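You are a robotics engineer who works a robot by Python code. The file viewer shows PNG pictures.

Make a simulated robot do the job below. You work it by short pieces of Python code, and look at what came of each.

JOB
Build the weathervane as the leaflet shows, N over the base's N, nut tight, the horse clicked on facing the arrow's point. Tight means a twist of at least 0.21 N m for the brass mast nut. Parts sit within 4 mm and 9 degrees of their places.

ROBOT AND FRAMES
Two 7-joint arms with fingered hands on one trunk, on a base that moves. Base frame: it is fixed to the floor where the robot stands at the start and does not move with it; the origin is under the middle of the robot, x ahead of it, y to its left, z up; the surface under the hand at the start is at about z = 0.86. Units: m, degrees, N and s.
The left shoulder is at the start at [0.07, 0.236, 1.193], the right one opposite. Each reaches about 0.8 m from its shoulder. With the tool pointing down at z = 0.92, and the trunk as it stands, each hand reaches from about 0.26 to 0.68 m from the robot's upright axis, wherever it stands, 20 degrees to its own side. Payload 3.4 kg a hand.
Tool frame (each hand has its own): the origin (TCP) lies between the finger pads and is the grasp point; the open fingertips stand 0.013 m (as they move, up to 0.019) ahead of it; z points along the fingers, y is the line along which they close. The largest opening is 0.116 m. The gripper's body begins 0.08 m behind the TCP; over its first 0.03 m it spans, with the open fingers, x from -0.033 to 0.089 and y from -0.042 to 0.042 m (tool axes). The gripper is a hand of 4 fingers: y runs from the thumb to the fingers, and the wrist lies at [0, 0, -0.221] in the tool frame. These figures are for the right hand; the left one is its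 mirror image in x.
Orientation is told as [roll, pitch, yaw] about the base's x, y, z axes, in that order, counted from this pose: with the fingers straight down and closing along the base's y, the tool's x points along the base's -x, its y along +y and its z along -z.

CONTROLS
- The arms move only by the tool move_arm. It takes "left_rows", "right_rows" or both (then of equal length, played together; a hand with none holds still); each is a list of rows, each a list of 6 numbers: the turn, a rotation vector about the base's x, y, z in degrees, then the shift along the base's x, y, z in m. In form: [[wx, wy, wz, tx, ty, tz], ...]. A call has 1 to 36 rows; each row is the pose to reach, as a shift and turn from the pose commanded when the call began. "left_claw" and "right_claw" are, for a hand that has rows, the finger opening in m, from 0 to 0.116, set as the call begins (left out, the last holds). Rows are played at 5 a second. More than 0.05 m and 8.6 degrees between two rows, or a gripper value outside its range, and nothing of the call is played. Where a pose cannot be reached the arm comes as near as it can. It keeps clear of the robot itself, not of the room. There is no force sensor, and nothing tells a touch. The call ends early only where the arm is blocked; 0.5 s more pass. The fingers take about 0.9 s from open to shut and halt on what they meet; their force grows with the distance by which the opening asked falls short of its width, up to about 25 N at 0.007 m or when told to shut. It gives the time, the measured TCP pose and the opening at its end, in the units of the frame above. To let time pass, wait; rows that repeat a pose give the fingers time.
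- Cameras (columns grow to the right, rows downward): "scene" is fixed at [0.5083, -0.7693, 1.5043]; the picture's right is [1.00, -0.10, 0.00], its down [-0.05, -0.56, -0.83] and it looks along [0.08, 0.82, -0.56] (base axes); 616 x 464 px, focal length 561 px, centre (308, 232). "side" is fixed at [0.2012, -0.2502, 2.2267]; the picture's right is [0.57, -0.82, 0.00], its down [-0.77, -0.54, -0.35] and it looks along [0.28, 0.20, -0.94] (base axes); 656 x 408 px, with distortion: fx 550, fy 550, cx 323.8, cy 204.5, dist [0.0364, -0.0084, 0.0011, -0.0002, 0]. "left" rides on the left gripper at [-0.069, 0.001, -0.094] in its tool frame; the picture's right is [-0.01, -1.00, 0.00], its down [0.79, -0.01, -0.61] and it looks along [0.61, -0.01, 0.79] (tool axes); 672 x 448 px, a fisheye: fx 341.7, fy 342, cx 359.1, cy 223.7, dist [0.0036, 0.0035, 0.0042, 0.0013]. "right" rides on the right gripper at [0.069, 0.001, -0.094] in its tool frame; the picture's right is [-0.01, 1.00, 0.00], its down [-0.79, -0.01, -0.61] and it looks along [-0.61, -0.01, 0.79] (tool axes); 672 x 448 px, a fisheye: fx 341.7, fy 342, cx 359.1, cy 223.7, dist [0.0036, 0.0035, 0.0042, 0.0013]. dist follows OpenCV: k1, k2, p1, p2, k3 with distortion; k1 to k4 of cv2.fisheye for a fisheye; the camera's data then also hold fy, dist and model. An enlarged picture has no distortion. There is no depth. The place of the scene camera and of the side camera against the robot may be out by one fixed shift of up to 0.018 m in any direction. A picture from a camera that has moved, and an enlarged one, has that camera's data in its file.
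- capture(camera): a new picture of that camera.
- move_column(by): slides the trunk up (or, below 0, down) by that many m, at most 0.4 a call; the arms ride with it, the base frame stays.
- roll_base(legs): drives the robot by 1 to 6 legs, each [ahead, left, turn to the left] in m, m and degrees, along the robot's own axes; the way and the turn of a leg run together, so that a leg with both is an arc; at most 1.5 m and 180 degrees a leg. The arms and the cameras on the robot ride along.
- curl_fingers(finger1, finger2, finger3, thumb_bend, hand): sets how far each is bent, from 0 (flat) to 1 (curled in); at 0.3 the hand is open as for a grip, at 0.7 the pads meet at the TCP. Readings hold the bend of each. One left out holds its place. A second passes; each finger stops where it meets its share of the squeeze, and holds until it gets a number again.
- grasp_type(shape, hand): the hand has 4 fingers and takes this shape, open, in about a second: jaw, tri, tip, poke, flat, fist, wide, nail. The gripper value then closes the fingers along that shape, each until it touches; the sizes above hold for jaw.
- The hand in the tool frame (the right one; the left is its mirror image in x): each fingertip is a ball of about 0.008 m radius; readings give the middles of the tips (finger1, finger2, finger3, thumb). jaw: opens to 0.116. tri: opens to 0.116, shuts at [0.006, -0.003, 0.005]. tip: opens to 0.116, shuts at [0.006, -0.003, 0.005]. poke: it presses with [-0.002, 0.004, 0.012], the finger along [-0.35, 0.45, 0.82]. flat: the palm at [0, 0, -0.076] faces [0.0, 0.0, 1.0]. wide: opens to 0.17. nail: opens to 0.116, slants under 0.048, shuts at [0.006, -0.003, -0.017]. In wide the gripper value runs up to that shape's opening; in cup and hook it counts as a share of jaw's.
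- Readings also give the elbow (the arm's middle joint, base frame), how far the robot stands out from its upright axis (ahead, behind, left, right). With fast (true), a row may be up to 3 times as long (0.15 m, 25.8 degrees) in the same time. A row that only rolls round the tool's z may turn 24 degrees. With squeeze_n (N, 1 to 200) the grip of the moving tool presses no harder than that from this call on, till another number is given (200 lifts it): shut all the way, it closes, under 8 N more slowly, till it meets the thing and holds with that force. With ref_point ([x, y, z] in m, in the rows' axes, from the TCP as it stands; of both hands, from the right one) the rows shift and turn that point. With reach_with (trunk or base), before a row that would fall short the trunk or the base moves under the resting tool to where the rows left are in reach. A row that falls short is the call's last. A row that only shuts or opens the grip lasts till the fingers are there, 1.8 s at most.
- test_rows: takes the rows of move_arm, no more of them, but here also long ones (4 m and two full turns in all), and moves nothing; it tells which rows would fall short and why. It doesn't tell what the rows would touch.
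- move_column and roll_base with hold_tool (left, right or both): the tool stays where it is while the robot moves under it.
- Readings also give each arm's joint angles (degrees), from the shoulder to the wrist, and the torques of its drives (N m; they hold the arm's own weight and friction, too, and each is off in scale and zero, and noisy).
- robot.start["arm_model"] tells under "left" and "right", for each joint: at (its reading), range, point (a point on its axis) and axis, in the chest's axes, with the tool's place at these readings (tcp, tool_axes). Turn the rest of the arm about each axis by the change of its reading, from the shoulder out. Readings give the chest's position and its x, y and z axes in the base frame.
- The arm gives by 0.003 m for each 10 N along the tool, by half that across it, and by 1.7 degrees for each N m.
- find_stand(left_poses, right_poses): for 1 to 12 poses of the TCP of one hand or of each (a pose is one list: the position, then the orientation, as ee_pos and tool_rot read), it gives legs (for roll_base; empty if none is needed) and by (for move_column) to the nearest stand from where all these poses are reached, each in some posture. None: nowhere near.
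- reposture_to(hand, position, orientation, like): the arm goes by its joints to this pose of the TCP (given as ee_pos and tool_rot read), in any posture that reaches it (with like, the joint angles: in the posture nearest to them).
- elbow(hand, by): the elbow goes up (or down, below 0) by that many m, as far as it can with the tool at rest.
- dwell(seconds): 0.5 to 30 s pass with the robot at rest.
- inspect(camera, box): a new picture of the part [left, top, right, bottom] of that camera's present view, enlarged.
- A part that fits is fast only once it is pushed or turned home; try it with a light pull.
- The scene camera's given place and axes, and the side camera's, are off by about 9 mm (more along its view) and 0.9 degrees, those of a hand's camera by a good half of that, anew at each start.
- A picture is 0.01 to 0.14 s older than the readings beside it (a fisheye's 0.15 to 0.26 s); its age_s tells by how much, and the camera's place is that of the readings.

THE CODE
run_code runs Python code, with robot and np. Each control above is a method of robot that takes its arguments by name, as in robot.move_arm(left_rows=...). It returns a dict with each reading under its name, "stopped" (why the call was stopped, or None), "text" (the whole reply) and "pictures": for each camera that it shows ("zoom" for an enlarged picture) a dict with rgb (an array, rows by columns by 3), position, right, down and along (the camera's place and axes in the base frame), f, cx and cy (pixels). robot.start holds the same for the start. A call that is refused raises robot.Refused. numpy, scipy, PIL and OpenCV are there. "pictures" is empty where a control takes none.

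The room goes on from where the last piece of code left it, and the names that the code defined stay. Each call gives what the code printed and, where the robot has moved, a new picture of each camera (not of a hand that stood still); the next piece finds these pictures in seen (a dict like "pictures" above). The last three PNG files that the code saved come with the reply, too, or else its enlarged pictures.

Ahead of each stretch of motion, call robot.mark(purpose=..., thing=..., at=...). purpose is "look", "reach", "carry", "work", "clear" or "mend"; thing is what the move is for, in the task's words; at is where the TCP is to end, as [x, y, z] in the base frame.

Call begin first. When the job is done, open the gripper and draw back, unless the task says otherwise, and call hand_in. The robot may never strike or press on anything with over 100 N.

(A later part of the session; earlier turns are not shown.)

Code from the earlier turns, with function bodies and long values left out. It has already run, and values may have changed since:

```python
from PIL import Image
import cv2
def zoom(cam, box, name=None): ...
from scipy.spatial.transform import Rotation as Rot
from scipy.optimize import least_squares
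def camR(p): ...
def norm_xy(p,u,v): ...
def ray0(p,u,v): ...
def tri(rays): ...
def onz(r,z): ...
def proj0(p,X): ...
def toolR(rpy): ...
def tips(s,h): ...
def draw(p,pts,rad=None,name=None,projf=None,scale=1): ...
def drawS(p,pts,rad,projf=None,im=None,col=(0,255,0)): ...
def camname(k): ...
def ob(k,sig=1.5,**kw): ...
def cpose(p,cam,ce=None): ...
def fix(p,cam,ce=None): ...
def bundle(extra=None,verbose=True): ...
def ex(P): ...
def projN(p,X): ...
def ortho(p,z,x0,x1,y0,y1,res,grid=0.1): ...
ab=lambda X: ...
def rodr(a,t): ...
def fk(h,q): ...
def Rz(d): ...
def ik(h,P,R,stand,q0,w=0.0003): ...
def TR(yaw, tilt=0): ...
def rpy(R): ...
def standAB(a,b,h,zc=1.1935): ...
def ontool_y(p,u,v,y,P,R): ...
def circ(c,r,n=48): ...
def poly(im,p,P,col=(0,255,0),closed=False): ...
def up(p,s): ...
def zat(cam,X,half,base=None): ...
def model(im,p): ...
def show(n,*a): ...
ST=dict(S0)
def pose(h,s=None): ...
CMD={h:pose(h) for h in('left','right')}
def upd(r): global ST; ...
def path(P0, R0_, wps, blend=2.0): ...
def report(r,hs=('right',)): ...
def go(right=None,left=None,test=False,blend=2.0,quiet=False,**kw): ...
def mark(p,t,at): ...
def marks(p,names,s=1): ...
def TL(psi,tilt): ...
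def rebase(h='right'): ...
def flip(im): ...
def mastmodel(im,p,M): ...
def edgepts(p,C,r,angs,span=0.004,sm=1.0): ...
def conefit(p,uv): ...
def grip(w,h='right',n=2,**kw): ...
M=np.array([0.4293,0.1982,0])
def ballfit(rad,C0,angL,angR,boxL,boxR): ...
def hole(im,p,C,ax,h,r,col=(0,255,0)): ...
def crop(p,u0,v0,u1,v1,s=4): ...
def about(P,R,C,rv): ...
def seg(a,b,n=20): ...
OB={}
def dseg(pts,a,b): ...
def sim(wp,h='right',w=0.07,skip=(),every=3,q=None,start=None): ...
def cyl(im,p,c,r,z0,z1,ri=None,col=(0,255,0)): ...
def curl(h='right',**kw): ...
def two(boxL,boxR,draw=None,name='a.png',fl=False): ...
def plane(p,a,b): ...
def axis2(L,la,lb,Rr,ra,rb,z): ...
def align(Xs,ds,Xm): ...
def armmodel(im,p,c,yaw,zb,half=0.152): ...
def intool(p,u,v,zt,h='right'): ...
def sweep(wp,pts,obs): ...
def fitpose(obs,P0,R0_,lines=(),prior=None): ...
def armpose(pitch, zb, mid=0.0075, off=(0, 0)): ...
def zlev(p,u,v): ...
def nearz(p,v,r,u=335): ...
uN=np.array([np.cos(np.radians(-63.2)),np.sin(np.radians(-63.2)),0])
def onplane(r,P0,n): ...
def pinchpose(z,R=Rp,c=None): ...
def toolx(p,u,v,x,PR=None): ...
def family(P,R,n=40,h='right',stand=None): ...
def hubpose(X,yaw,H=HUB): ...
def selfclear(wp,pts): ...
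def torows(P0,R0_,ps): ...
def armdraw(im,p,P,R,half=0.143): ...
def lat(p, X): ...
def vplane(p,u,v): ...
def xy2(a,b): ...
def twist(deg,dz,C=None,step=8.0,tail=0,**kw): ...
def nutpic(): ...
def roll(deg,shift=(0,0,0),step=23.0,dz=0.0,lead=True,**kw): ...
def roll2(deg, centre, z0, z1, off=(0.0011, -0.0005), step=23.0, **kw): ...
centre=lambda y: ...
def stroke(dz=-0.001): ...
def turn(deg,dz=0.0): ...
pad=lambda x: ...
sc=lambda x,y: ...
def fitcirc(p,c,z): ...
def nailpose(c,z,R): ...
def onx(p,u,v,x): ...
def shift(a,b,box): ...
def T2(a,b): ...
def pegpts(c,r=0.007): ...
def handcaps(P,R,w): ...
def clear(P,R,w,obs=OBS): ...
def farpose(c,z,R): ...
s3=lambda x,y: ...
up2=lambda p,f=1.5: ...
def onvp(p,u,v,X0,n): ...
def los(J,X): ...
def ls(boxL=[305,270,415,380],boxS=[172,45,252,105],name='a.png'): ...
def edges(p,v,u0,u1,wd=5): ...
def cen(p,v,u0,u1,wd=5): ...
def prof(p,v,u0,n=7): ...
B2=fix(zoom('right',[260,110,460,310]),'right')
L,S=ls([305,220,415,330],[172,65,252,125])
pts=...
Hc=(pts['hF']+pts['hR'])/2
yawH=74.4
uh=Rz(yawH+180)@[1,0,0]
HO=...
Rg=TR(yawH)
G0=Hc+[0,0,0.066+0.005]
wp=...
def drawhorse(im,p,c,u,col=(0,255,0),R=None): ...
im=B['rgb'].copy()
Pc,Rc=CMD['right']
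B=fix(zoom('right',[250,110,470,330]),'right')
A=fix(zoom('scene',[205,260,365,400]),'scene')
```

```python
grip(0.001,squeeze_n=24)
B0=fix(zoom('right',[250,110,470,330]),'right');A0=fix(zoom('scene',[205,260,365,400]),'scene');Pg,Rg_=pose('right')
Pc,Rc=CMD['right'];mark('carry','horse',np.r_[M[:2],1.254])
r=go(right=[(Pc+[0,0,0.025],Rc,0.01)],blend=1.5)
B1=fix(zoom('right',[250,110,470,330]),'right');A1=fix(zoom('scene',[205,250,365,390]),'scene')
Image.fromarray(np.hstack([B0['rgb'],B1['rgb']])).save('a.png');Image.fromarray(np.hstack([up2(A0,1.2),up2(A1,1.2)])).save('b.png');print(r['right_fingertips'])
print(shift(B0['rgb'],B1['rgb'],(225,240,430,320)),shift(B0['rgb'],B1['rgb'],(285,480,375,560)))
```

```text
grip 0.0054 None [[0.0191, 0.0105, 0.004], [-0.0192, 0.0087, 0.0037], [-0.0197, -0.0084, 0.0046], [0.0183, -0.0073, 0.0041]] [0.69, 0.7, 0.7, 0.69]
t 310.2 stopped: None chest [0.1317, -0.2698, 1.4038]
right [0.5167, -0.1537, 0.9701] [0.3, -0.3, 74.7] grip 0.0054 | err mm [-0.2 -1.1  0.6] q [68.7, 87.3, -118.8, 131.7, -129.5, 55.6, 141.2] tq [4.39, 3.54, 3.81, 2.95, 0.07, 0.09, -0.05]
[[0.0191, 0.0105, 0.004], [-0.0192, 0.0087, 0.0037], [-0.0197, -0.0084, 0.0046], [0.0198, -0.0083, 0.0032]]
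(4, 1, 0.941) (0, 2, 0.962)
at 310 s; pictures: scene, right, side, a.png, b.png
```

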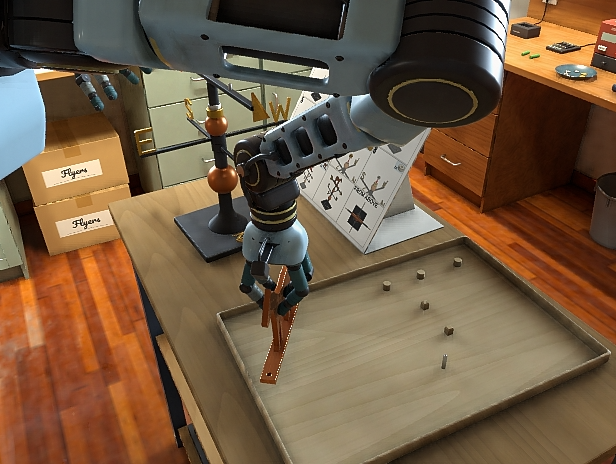

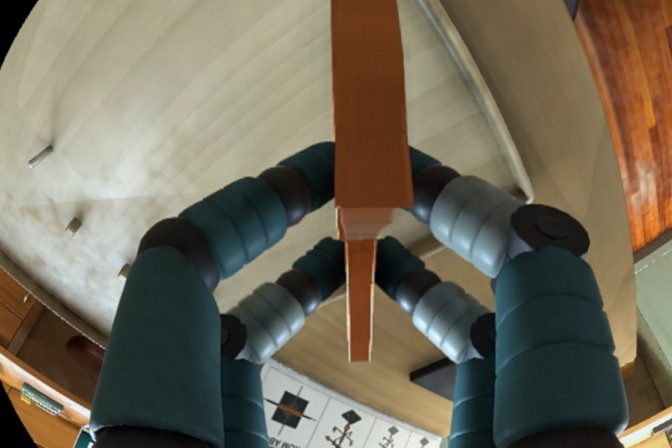

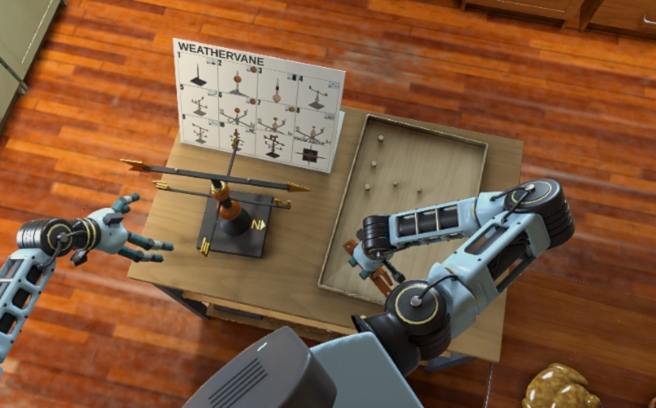

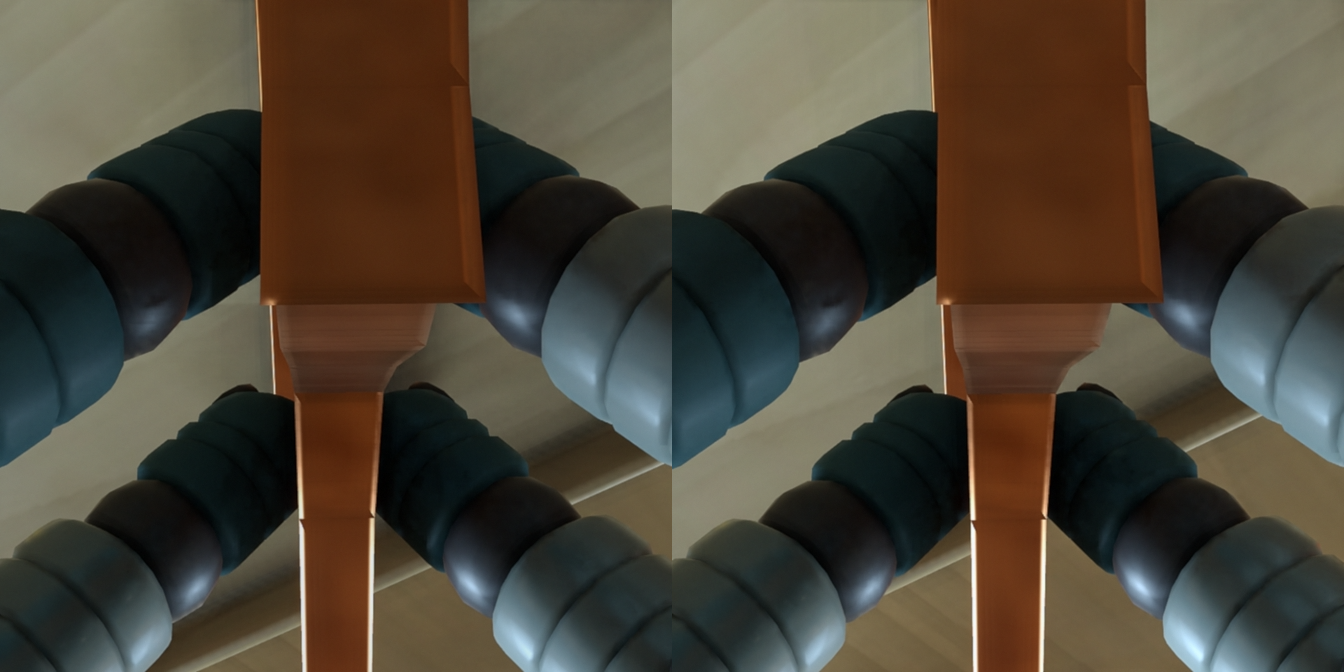

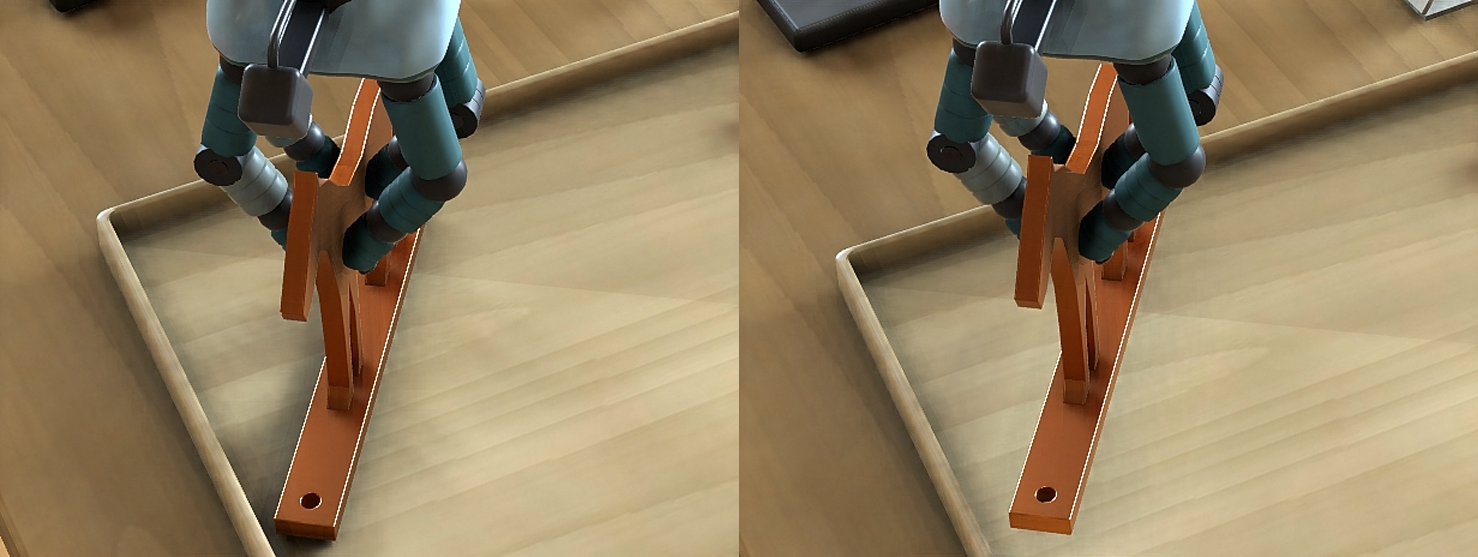

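```python
Pc,Rc=CMD['right'];Rh=TR(116.9-0.6)
hov=np.r_[M[:2],1.275]+[0,-0.001,0]
wp=[(Pc+[0.035,0.01,0.09],TR(78),0.035,6),(np.r_[0.63,-0.04,1.21],TR(92),0.045,7),(np.r_[0.59,0.11,1.285],TR(106),0.045,7),(np.r_[0.47,0.205,1.297],Rh,0.04,6),(hov+[0,0,0.012],Rh,0.025),(hov,Rh,0.008)]
hp=np.array([[x,y,z] for x in np.linspace(-0.086,0.086,12) for y in(-0.011,0.011) for z in(0.079,)]+[[x,0,0.071-z] for x,z in HO])
sweep(wp,hp,('leaf','arrowM','nsM','ewM','lefthand'));q=sim(wp,w=0.006,skip=('horse',),every=3);t=go(right=wp,test=True)
p=fix(robot.capture(camera='left')['pictures']['left'],'left');uvs=projN(p,[np.r_[M[:2],1.187]+s*0.076*uN for s in(1,-1)]);print(uvs)
BX=[[int(u-35),int(v-30),int(u+35),int(v+40)] for u,v in uvs]
LN,LS=[fix(zoom('left',b),'left') for b in BX];Image.fromarray(np.hstack([LN['rgb'],LS['rgb']])).save('a.png')
```

```text
load {'leaf': (0.184, 7), 'arrowM': (0.014, 20), 'nsM': (0.102, 20), 'ewM': (0.097, 13), 'lefthand': (0.092, 20)}
0 [ 0.52  -0.152  0.978] [  70.   88. -118.  132. -127.   57.  139.] 0.0 elb [ 0.64 -0.37  1.38]
3 [ 0.555 -0.136  1.064] [  78.   99. -107.  137. -110.   70.  121.] 0.0 elb [ 0.62 -0.41  1.4 ]
6 [ 0.605 -0.073  1.162] [ 90.  92. -94. 125. -92.  87. 104.] 0.0 elb [ 0.64 -0.38  1.4 ]
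9 [0.615 0.016 1.238] [ 97.  73. -88. 105. -86.  97.  95.] 0.0 elb [ 0.65 -0.28  1.42]
12 [0.574 0.121 1.285] [100.  48. -87.  83. -84. 102.  87.] 0.0 elb [ 0.62 -0.17  1.44]
15 [0.486 0.191 1.295] [101.  28. -87.  69. -84. 101.  85.] 0.0 elb [ 0.56 -0.1   1.45]
18 [0.43  0.197 1.282] [100.  23. -87.  71. -84. 100.  91.] 0.0 elb [ 0.54 -0.08  1.45]
20 [0.429 0.197 1.275] [ 99.  23. -87.  72. -84.  99.  92.] 0.0 elb [ 0.54 -0.08  1.45]
{'mast': (np.float64(0.103), 'f-0.019-1', 20), 'leaf': (np.float64(0.227), 'f-0.019-1', 9), 'lefthand': (np.float64(0.172), 'f-0.0191', 20), 'nsM': (np.float64(0.145), 'f-0.0191', 5), 'ewM': (np.float64(0.173), 'f-0.019-1', 14), 'arrowM': (np.float64(0.067), 'f-0.0191', 6)}
21 rows: every row is in reach
right fingertips at the last pose, as now bent (base frame): [[0.429, 0.176, 1.272], [0.413, 0.211, 1.272], [0.428, 0.218, 1.272], [0.445, 0.184, 1.272]]
[[305.2407 326.5422]
 [441.7776 323.7895]]
at 310 s; pictures: scene, side, a.png
```

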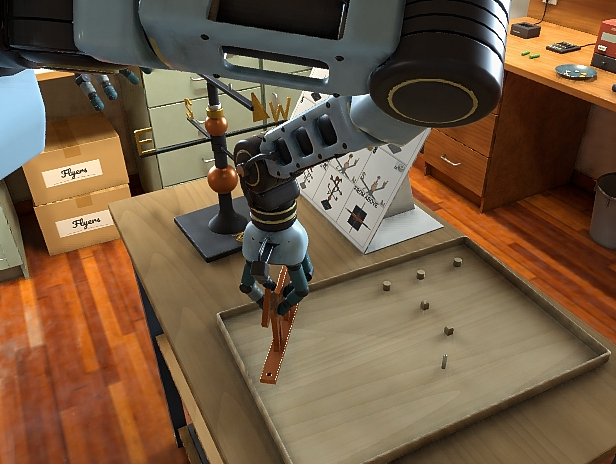

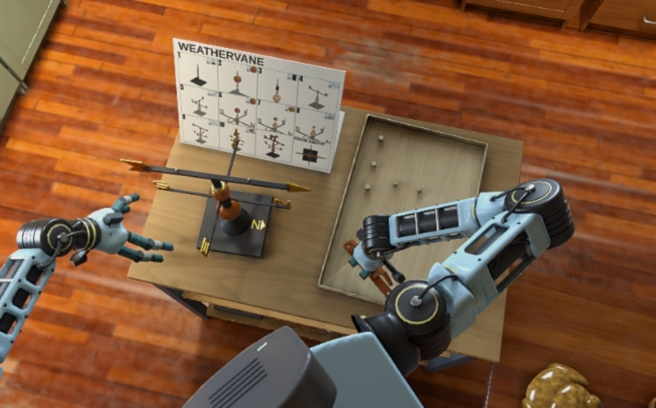

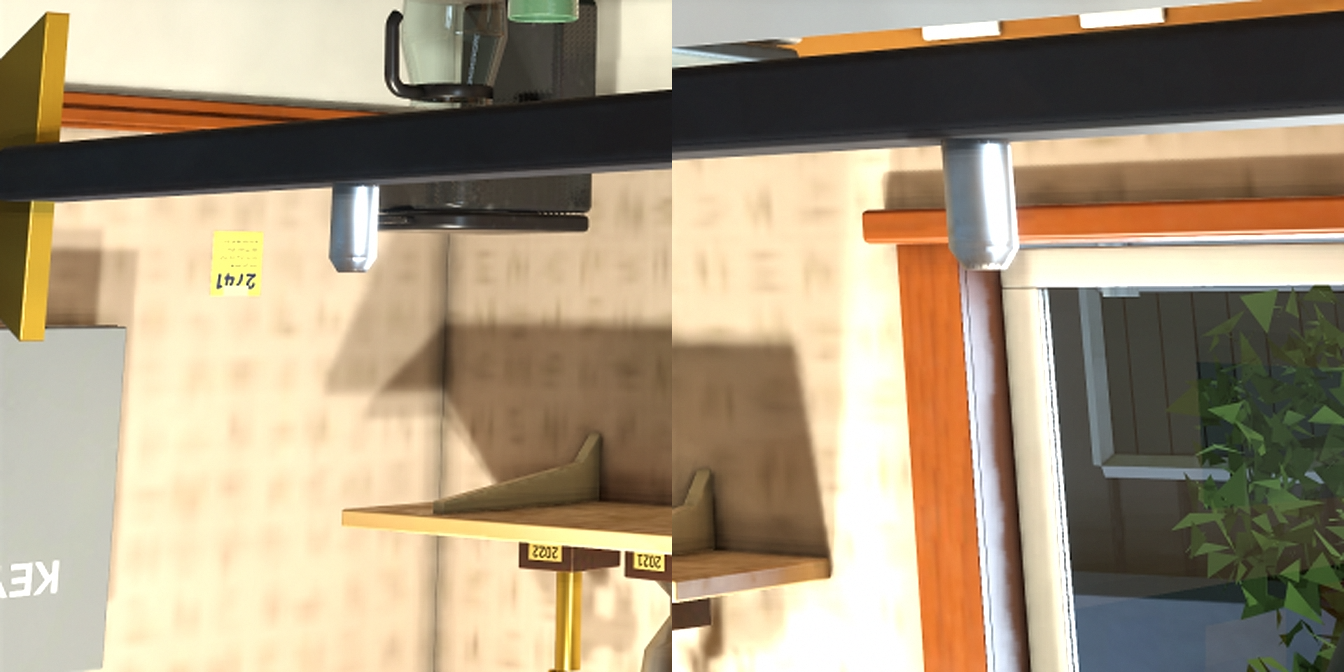

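```python
Lc=fix(zoom('left',[325,250,395,320]),'left');Image.fromarray(Lc['rgb']).save('a.png')
def oncirc(p,u,v,r,guess):
    o,d=ray0(p,u,v);f=lambda t:np.linalg.norm((o+d*t[0]-M)[:2])-r
    t=least_squares(f,[np.linalg.norm(guess-o)]).x[0];return o+d*t
pN=oncirc(LN,353,271,0.076,np.r_[M[:2],1.187]+0.076*uN);pS=oncirc(LS,315,268,0.076,np.r_[M[:2],1.187]-0.076*uN)
print(pN,pS,np.degrees(np.arctan2(*(pN-M)[1::-1])),np.degrees(np.arctan2(*(pS-M)[1::-1])))
Sd=fix(zoom('side',[110,140,320,215]),'side');Image.fromarray(up2(Sd,1.8)).save('b.png')
```

```text
[0.4637 0.1304 1.1855] [0.3939 0.2655 1.1857] -63.11874697373403 117.73742210728585
at 310 s; pictures: a.png, b.png
```

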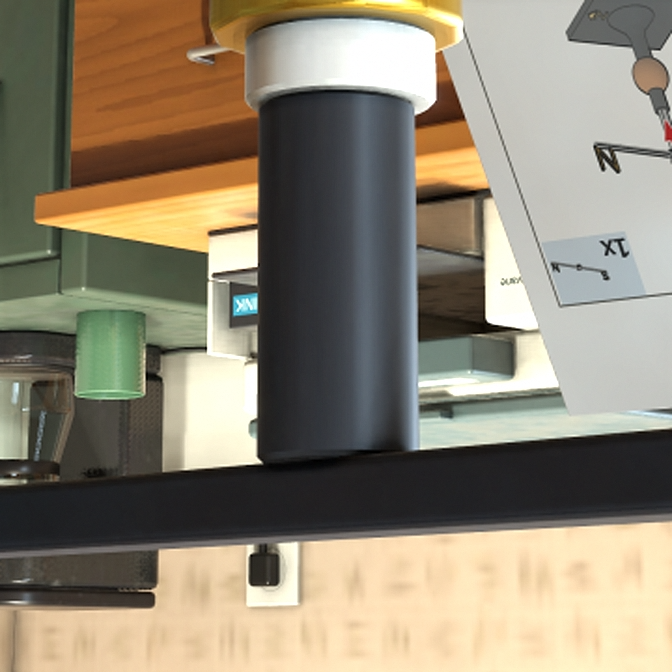

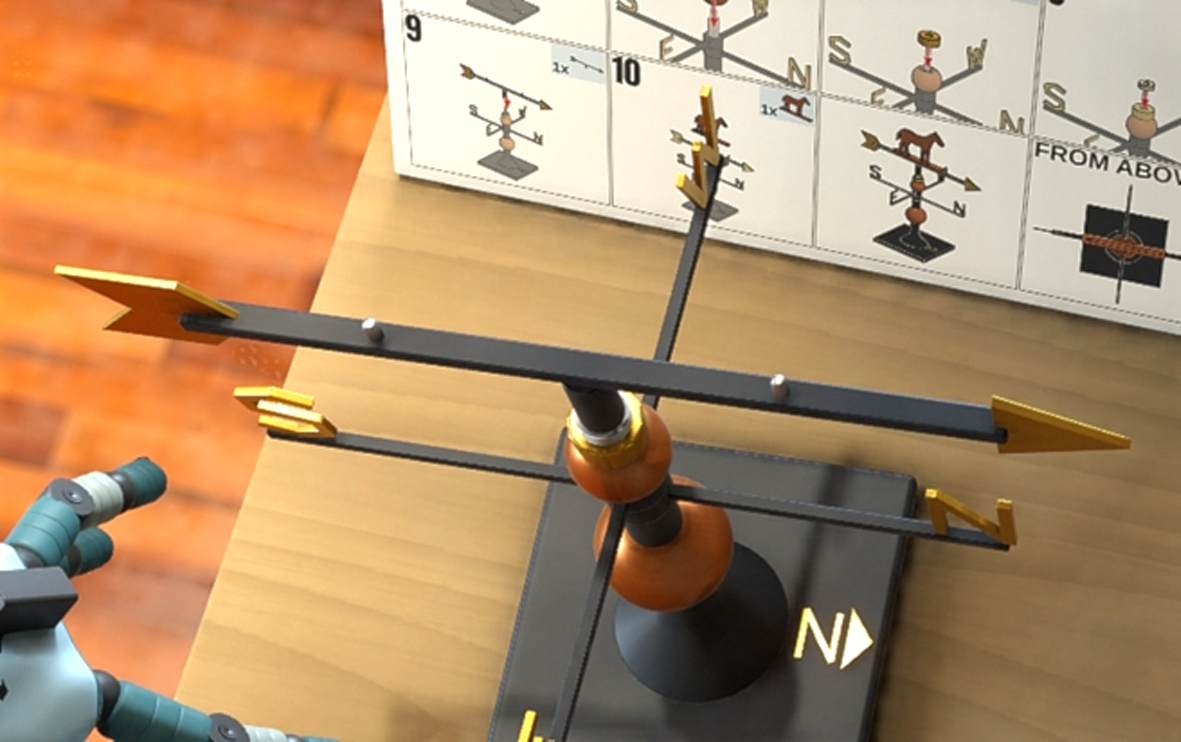

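```python
Rh=TR(118.1)
hov=np.r_[M[:2],1.274]+[0,0.0,0]
wp=[(Pc+[0.035,0.01,0.09],TR(78),0.035,6),(np.r_[0.63,-0.04,1.21],TR(92),0.045,7),(np.r_[0.59,0.11,1.285],TR(106),0.045,7),(np.r_[0.47,0.205,1.297],Rh,0.04,6),(hov+[0,0,0.012],Rh,0.025),(hov,Rh,0.008)]
r=go(right=wp)
def look():
    global LN,LS,S,B2
    LN,LS=[fix(zoom('left',b),'left') for b in BX];S=fix(zoom('scene',[165,25,265,100]),'scene');B2=fix(zoom('right',[250,110,470,330]),'right')
    Image.fromarray(np.hstack([LN['rgb'],LS['rgb']])).save('a.png');Image.fromarray(up2(S,1.7)).save('b.png');Image.fromarray(B2['rgb']).save('c.png')
    print(shift(B1['rgb'],B2['rgb'],(225,240,430,320)),shift(B1['rgb'],B2['rgb'],(295,480,380,560)),ST['right_fingertips'])
look()
```

```text
t 315.4 stopped: None chest [0.1314, -0.2686, 1.4034]
right [0.4297, 0.1978, 1.2744] [0.2, 0.0, 118.1] grip 0.0055 | err mm [ 0.4 -0.4  0.4] q [100.2, 23.6, -88.3, 72.8, -82.6, 98.1, 90.5] tq [14.67, 0.67, 6.1, -0.48, 0.0, 0.04, 0.02]
(-188, 123, 0.598) (-40, -284, 0.516) [[0.019, 0.0093, 0.0033], [-0.0192, 0.0087, 0.0037], [-0.0197, -0.0084, 0.0046], [0.0198, -0.0083, 0.0032]]
at 315 s; pictures: scene, right, side, a.png, b.png, c.png
```

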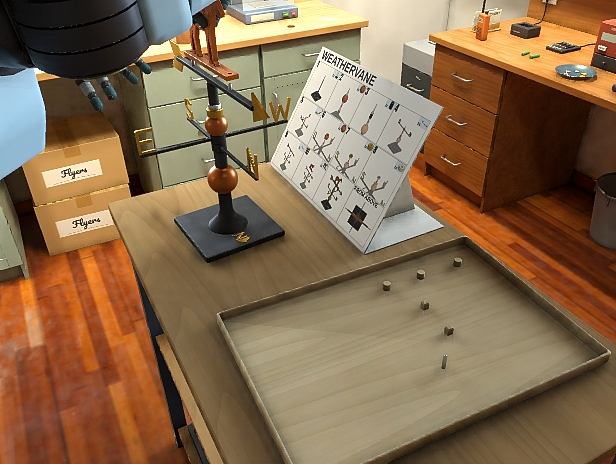

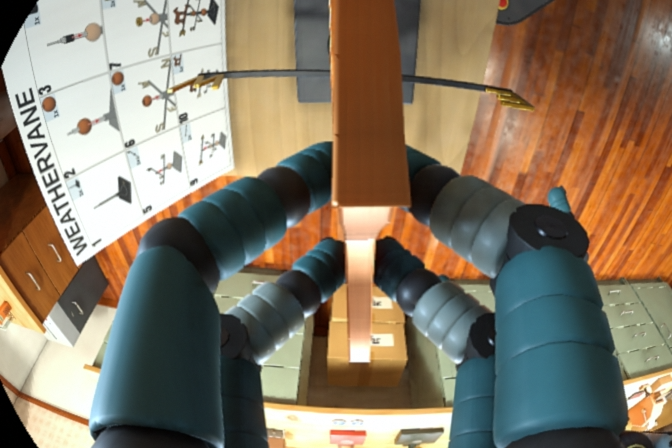

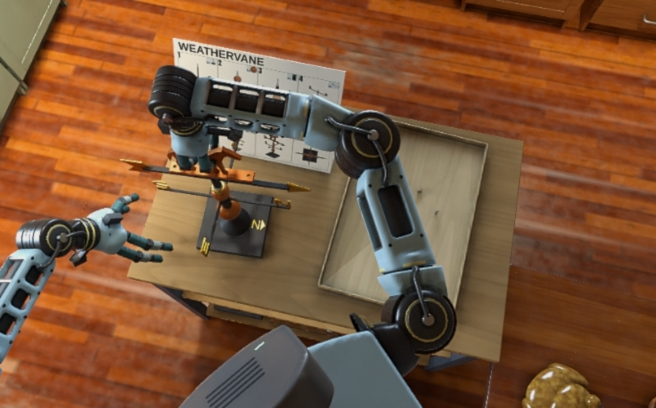

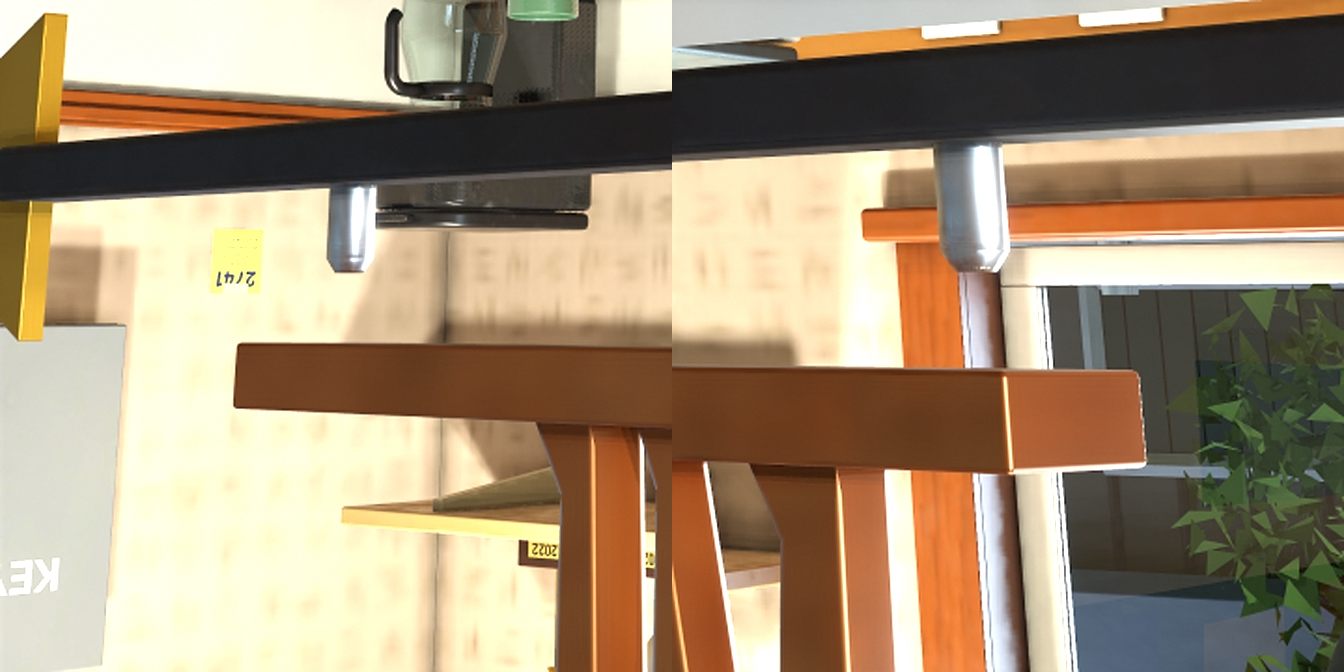

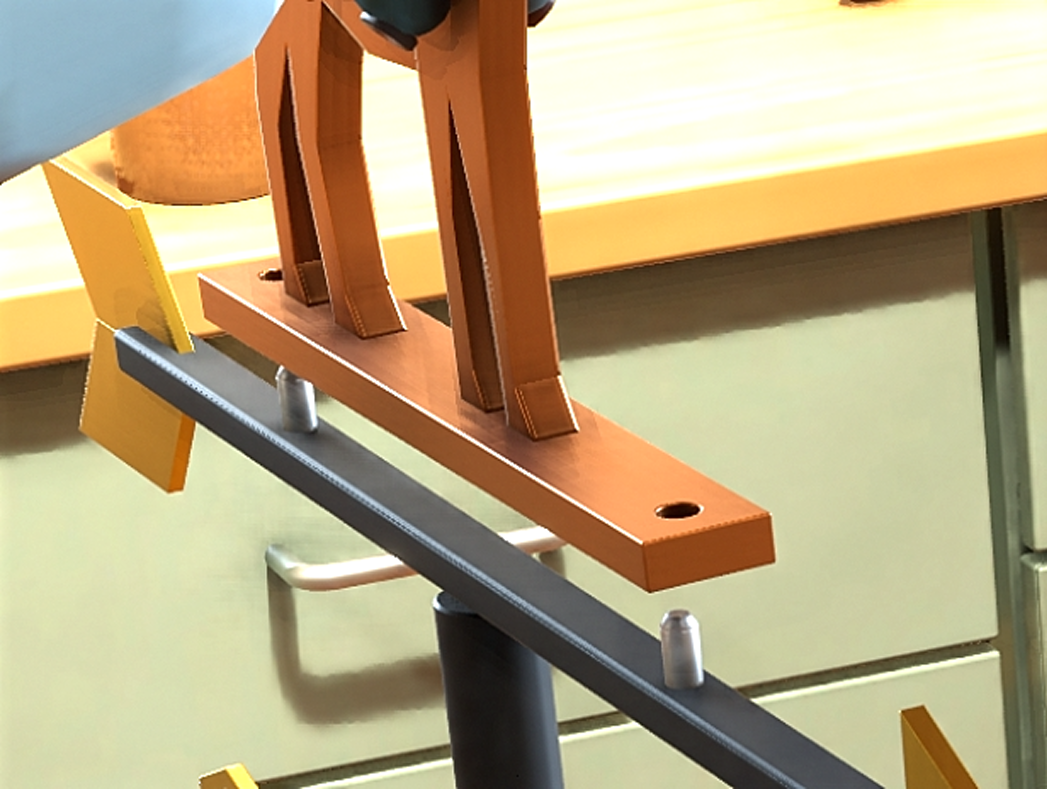

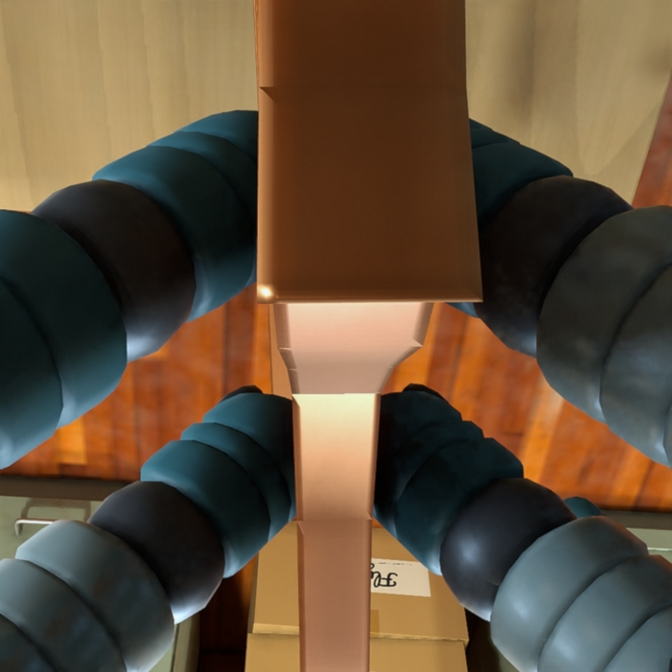

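```python
def fitboth(plate,pins,verbose=True):
    # plate: (cam picture, is_scene, (sx,sy,sz) corner signs or ('h',s), uv); pins: (picture,is_scene,s,top,uv)
    def unpack(x):
        return x[:3],Rz(297.3)@Rot.from_rotvec(x[3:6]).as_matrix(),x[6:9],Rz(297.3+x[9])@np.array([1,0,x[10]]),x[11:13],x[13:16],x[16]
    def f(x):
        C,R,Cp,u,sh,dim,hs=unpack(x);r=[]
        for p,sc_,m,uv in plate:
            X=C+R@(np.array([m[1]*hs,0,0]) if m[0]=='h' else np.array([m[0]*dim[0],m[1]*dim[1],-m[2]*dim[2]]))
            r+=list((projN(p,X)[0]+(sh if sc_ else 0)-uv)*(1.5 if sc_ else 0.7))
        for p,sc_,s,top,uv in pins:
            X=Cp+s*hs*u-[0,0,0 if top else 0.012];r+=list((projN(p,X)[0]+(sh if sc_ else 0)-uv)*(1.5 if sc_ else 0.7)*np.array([1,1 if top else 0.2]))
        r+=list((dim-[0.0858,0.0108,0.0078])/0.0004)+[(hs-0.076)/0.0002]+list(sh/8)+list((Cp-M)[:2]/0.002)
        return np.array(r)
    x0=np.r_[M[:2],1.203,0,0,0,M[:2],1.1855,0,0,0,0,0.086,0.011,0.008,0.076]
    s=least_squares(f,x0,x_scale=[1e-3]*3+[1e-2]*3+[1e-3]*3+[1,0.01,1,1]+[1e-3]*4)
    C,R,Cp,u,sh,dim,hs=unpack(s.x)
    if verbose: print('res',s.fun.round(1));print('dim',dim,hs,'shift',sh)
    print('plate',C,'rot(roll,pitch,yaw)',np.degrees(s.x[3:6]).round(2),'pins',Cp,'yaw',round(s.x[9],2),'pitch',round(-np.degrees(s.x[10]),2))
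    Ra=Rz(297.3+s.x[9])
    for sg in(1,-1): print(' hole bottom - pin top (along, left, up) mm',sg,(Ra.T@(C+R@[sg*hs,0,-dim[2]]-Cp-sg*hs*u)*1e3).round(2))
    return C,R,Cp,Ra,dim
k=1/1.7;K=lambda u,v:np.array([(u+0.5)*k-0.5,(v+0.5)*k-0.5])
plate=[(LN,0,(1,-1,1),(238,344)),(LN,0,(1,-1,0),(234,406)),(LS,0,(-1,-1,1),(332,371)),(LS,0,(-1,-1,0),(338,472)),(LS,0,(-1,1,1),(467,372)),(LS,0,(-1,1,0),(473,465)),
(S,1,(1,-1,0),K(643,543)),(S,1,(1,1,0),K(771,514)),(S,1,(1,-1,1),K(648,592)),(S,1,(1,1,1),K(775,561)),(S,1,(-1,-1,0),K(199,276)),(S,1,(-1,-1,1),K(204,317)),(S,1,('h',1),K(678,511))]
pins=[(LN,0,1,1,(350,271)),(LN,0,1,0,(353,183)),(LS,0,-1,1,(306,271)),(LS,0,-1,0,(296,141)),(S,1,1,1,K(678,615)),(S,1,1,0,K(685,680)),(S,1,-1,0,K(299,426))]
fit=fitboth(plate,pins)
```

```text
res [-0.3 -0.9 -0.5 -0.5 -0.1  1.3  0.6 -0.3 -0.8  0.   0.6 -0.6 -0.1 -0.1 -0.6 -1.1  0.4 -0.4  0.2  0.1 -0.9 -1.   0.7  1.7  0.5  0.1 -0.4  0.6  0.5 -1.1  0.2
  0.5 -0.1 -1.4 -0.2  0.   0.2  1.8 -0.1  1.7 -0.8 -0.  -0.7 -0.4 -1.4 -0.1  1.3 -0.1]
dim [0.0855 0.0108 0.0075] 0.07591514364621364 shift [-10.9374  -0.919 ]
plate [0.4329 0.1974 1.2025] rot(roll,pitch,yaw) [ 0.84 -0.13  0.27] pins [0.4319 0.198  1.1864] yaw -0.32 pitch 0.05
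 hole bottom - pin top (along, left, up) mm 1 [1.02 1.49 8.75]
 hole bottom - pin top (along, left, up) mm -1 [ 1.02 -0.06  8.27]
at 315 s; pictures: none, as the robot has not moved
```

```python
def corr(fit,dz):
    C,R,Cp,Ra,dim=fit;Pc,Rc=CMD['right'];Cb=C+R@[0,0,-dim[2]]
    Ct=Pc+Rc@[0,0,0.079];rv=np.degrees(Rot.from_matrix(Ra@R.T).as_rotvec());P1,R1=about(Pc,Rc,Ct,rv)
    print('turn',rv.round(2),'shift',((Cp-Cb)*1e3).round(2));return P1+np.r_[(Cp-Cb)[:2],dz],R1
P1,R1=corr(fit,-0.0065)
r=go(right=[(P1,R1,0.003,0.6)],blend=1.3);look()
```

```text
turn [-0.27  0.81 -0.58] shift [-1.1   0.59 -8.51]
t 316.6 stopped: None chest [0.1314, -0.2686, 1.4034]
right [0.4303, 0.2001, 1.2692] [1.1, -0.4, 117.6] grip 0.0055 | err mm [1.  1.  1.7] q [99.5, 23.6, -88.3, 72.0, -82.5, 97.4, 90.3] tq [14.18, 0.69, 6.12, -0.92, 0.0, -0.01, 0.02]
(-192, 126, 0.602) (-40, -278, 0.519) [[0.019, 0.0093, 0.0033], [-0.0192, 0.0087, 0.0037], [-0.0197, -0.0084, 0.0046], [0.0198, -0.0083, 0.0032]]
at 317 s; pictures: scene, right, side, a.png, b.png, c.png
```

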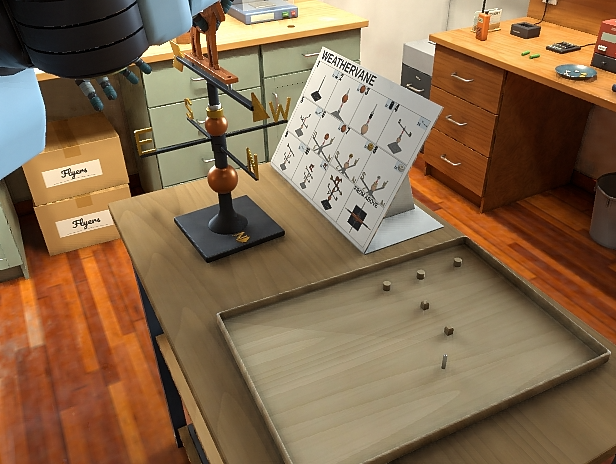

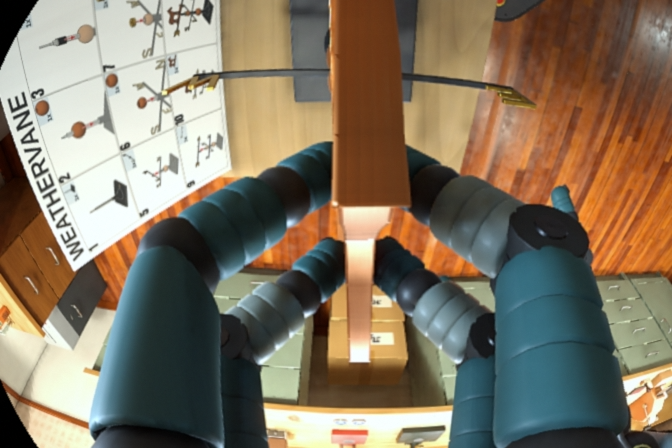

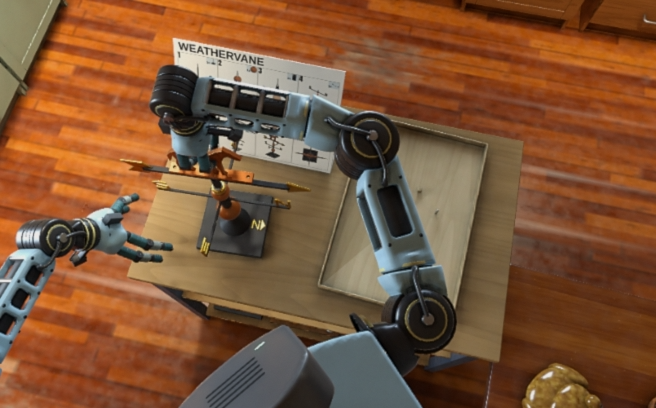

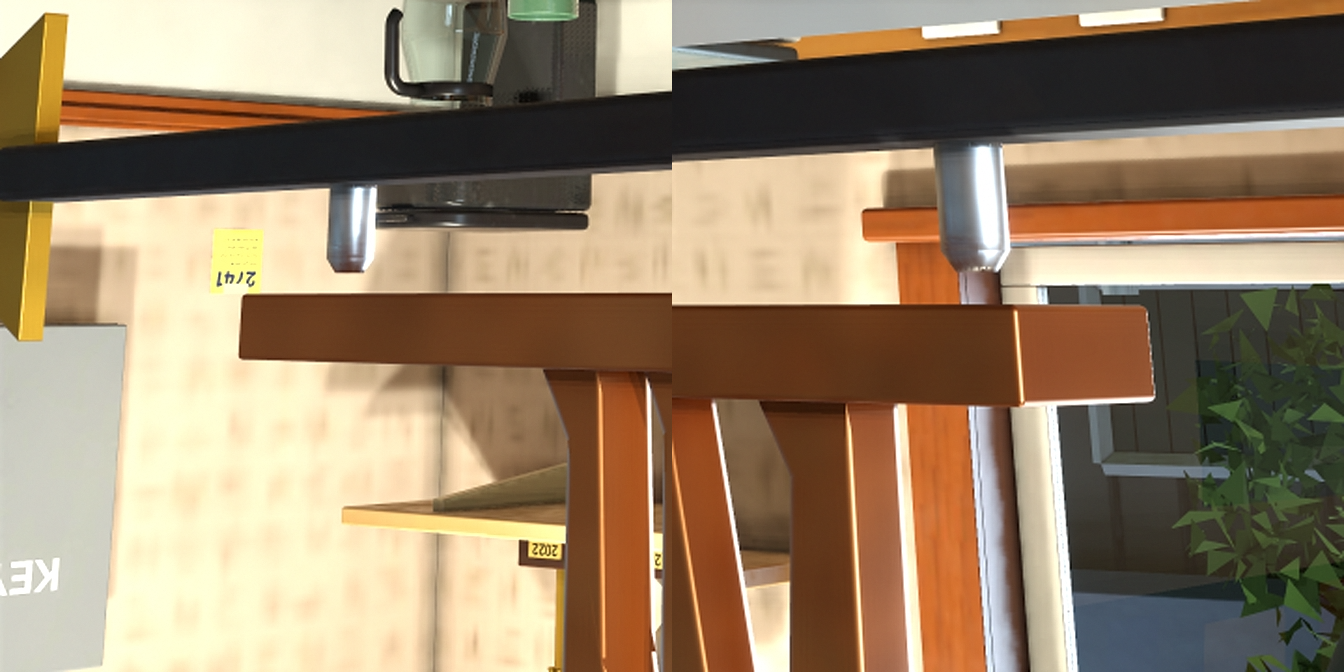

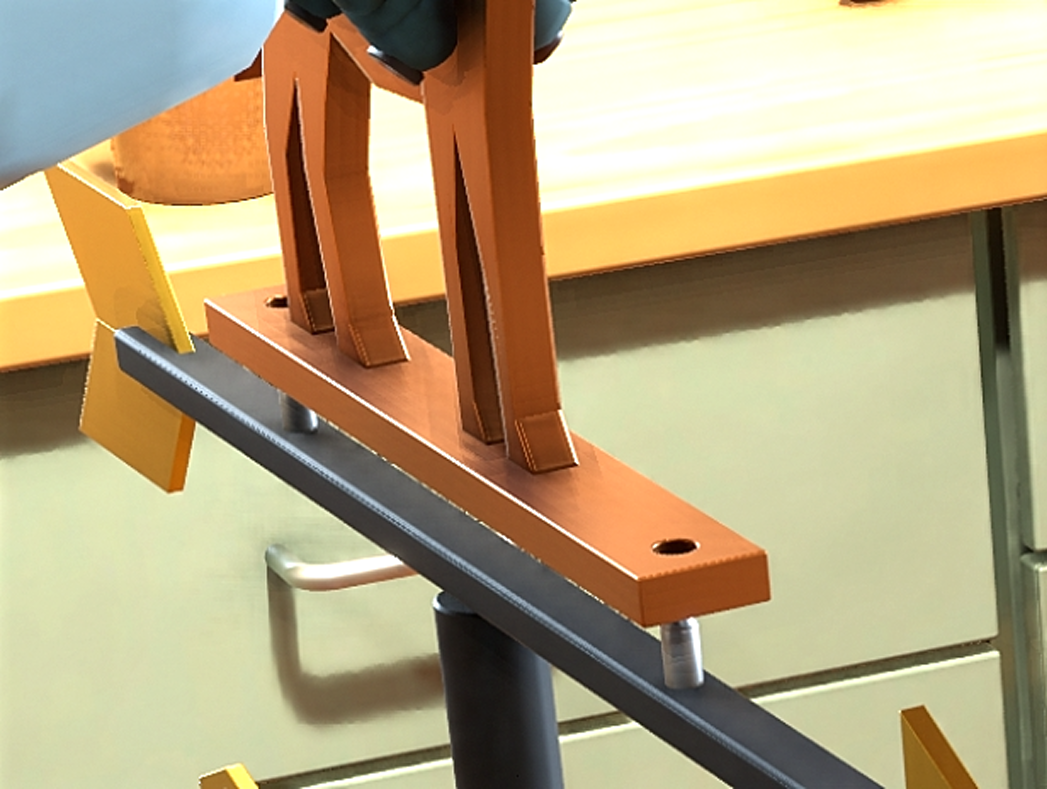

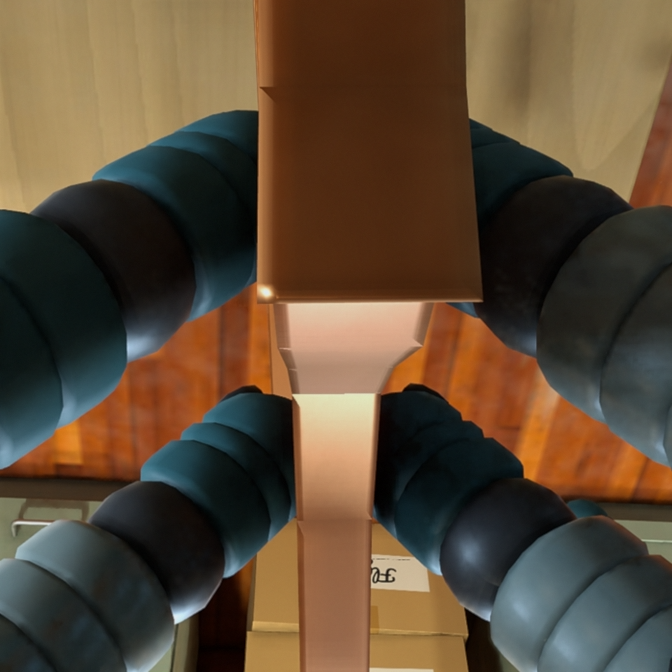

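```python
plate=[(LN,0,(1,-1,1),(242,296)),(LN,0,(1,-1,0),(239,358)),(LS,0,(-1,-1,1),(343,306)),(LS,0,(-1,-1,0),(350,405)),(LS,0,(-1,1,1),(476,306)),(LS,0,(-1,1,0),(482,399)),
(S,1,(1,-1,0),K(639,579)),(S,1,(1,1,0),K(766,550)),(S,1,(1,-1,1),K(644,628)),(S,1,(1,1,1),K(770,598)),(S,1,(-1,-1,0),K(206,301)),(S,1,(-1,-1,1),K(211,342)),(S,1,('h',1),K(675,547))]
pins=[(LN,0,1,1,(350,271)),(LN,0,1,0,(353,183)),(LS,0,-1,1,(306,271)),(LS,0,-1,0,(296,141)),(S,1,1,1,K(678,615)),(S,1,1,0,K(685,680)),(S,1,-1,0,K(299,426))]
fit=fitboth(plate,pins);print(corr(fit,0))
```

```text
res [-0.3 -1.2 -0.8 -0.8  0.8  0.8  1.1 -0.  -1.6  0.8  0.  -0.4 -0.3 -0.9  0.3 -0.1 -0.3 -1.1  0.6  0.2 -0.8 -0.5  0.2  2.3  0.6 -0.1 -0.5  0.1  0.5 -1.2  0.2
  0.4 -0.1 -1.4 -0.2 -0.5  0.1  1.7 -0.   1.4 -1.2 -0.  -0.5 -0.2 -1.5 -0.2  1.5 -0.1]
dim [0.0853 0.0108 0.0076] 0.07595670618303567 shift [-12.0057  -1.7992]
plate [0.4328 0.1984 1.1968] rot(roll,pitch,yaw) [ 0.08  0.14 -0.31] pins [0.4322 0.1979 1.1864] yaw -0.35 pitch 0.08
 hole bottom - pin top (along, left, up) mm 1 [-0.15  0.82  2.84]
 hole bottom - pin top (along, left, up) mm -1 [-0.15  0.7   2.98]
turn [-0.16  0.01 -0.04] shift [-0.61 -0.47 -2.91]
(array([0.4287, 0.1989, 1.2675]), array([[ 0.4613, -0.8871, -0.0143],
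       [-0.8873, -0.4612, -0.0073],
       [-0.0002,  0.016 , -0.9999]]))
at 317 s; pictures: none, as the robot has not moved
```

```python
P1,R1=corr(fit,0);R1=CMD['right'][1];P1=CMD['right'][0]+[-0.0006,-0.00045,0]
r=go(right=[(P1+[0,0,-0.0015],R1,0.0015),(P1+[0,0,-0.008],R1,0.0025)],blend=1.0);look()
```

```text
turn [-0.16  0.01 -0.04] shift [-0.61 -0.47 -2.91]
t 317.9 stopped: None chest [0.1314, -0.2686, 1.4034]
right [0.4293, 0.1988, 1.2603] [1.1, -0.4, 117.6] grip 0.0054 | err mm [0.6 0.1 0.8] q [98.7, 23.9, -88.6, 72.9, -82.9, 96.6, 90.7] tq [14.11, 0.61, 5.99, -0.35, -0.04, -0.06, 0.03]
(-193, 127, 0.601) (170, -292, 0.514) [[0.019, 0.0093, 0.0033], [-0.0192, 0.0087, 0.0037], [-0.0197, -0.0084, 0.0046], [0.0198, -0.0083, 0.0032]]
at 318 s; pictures: scene, right, side, a.png, b.png, c.png
```

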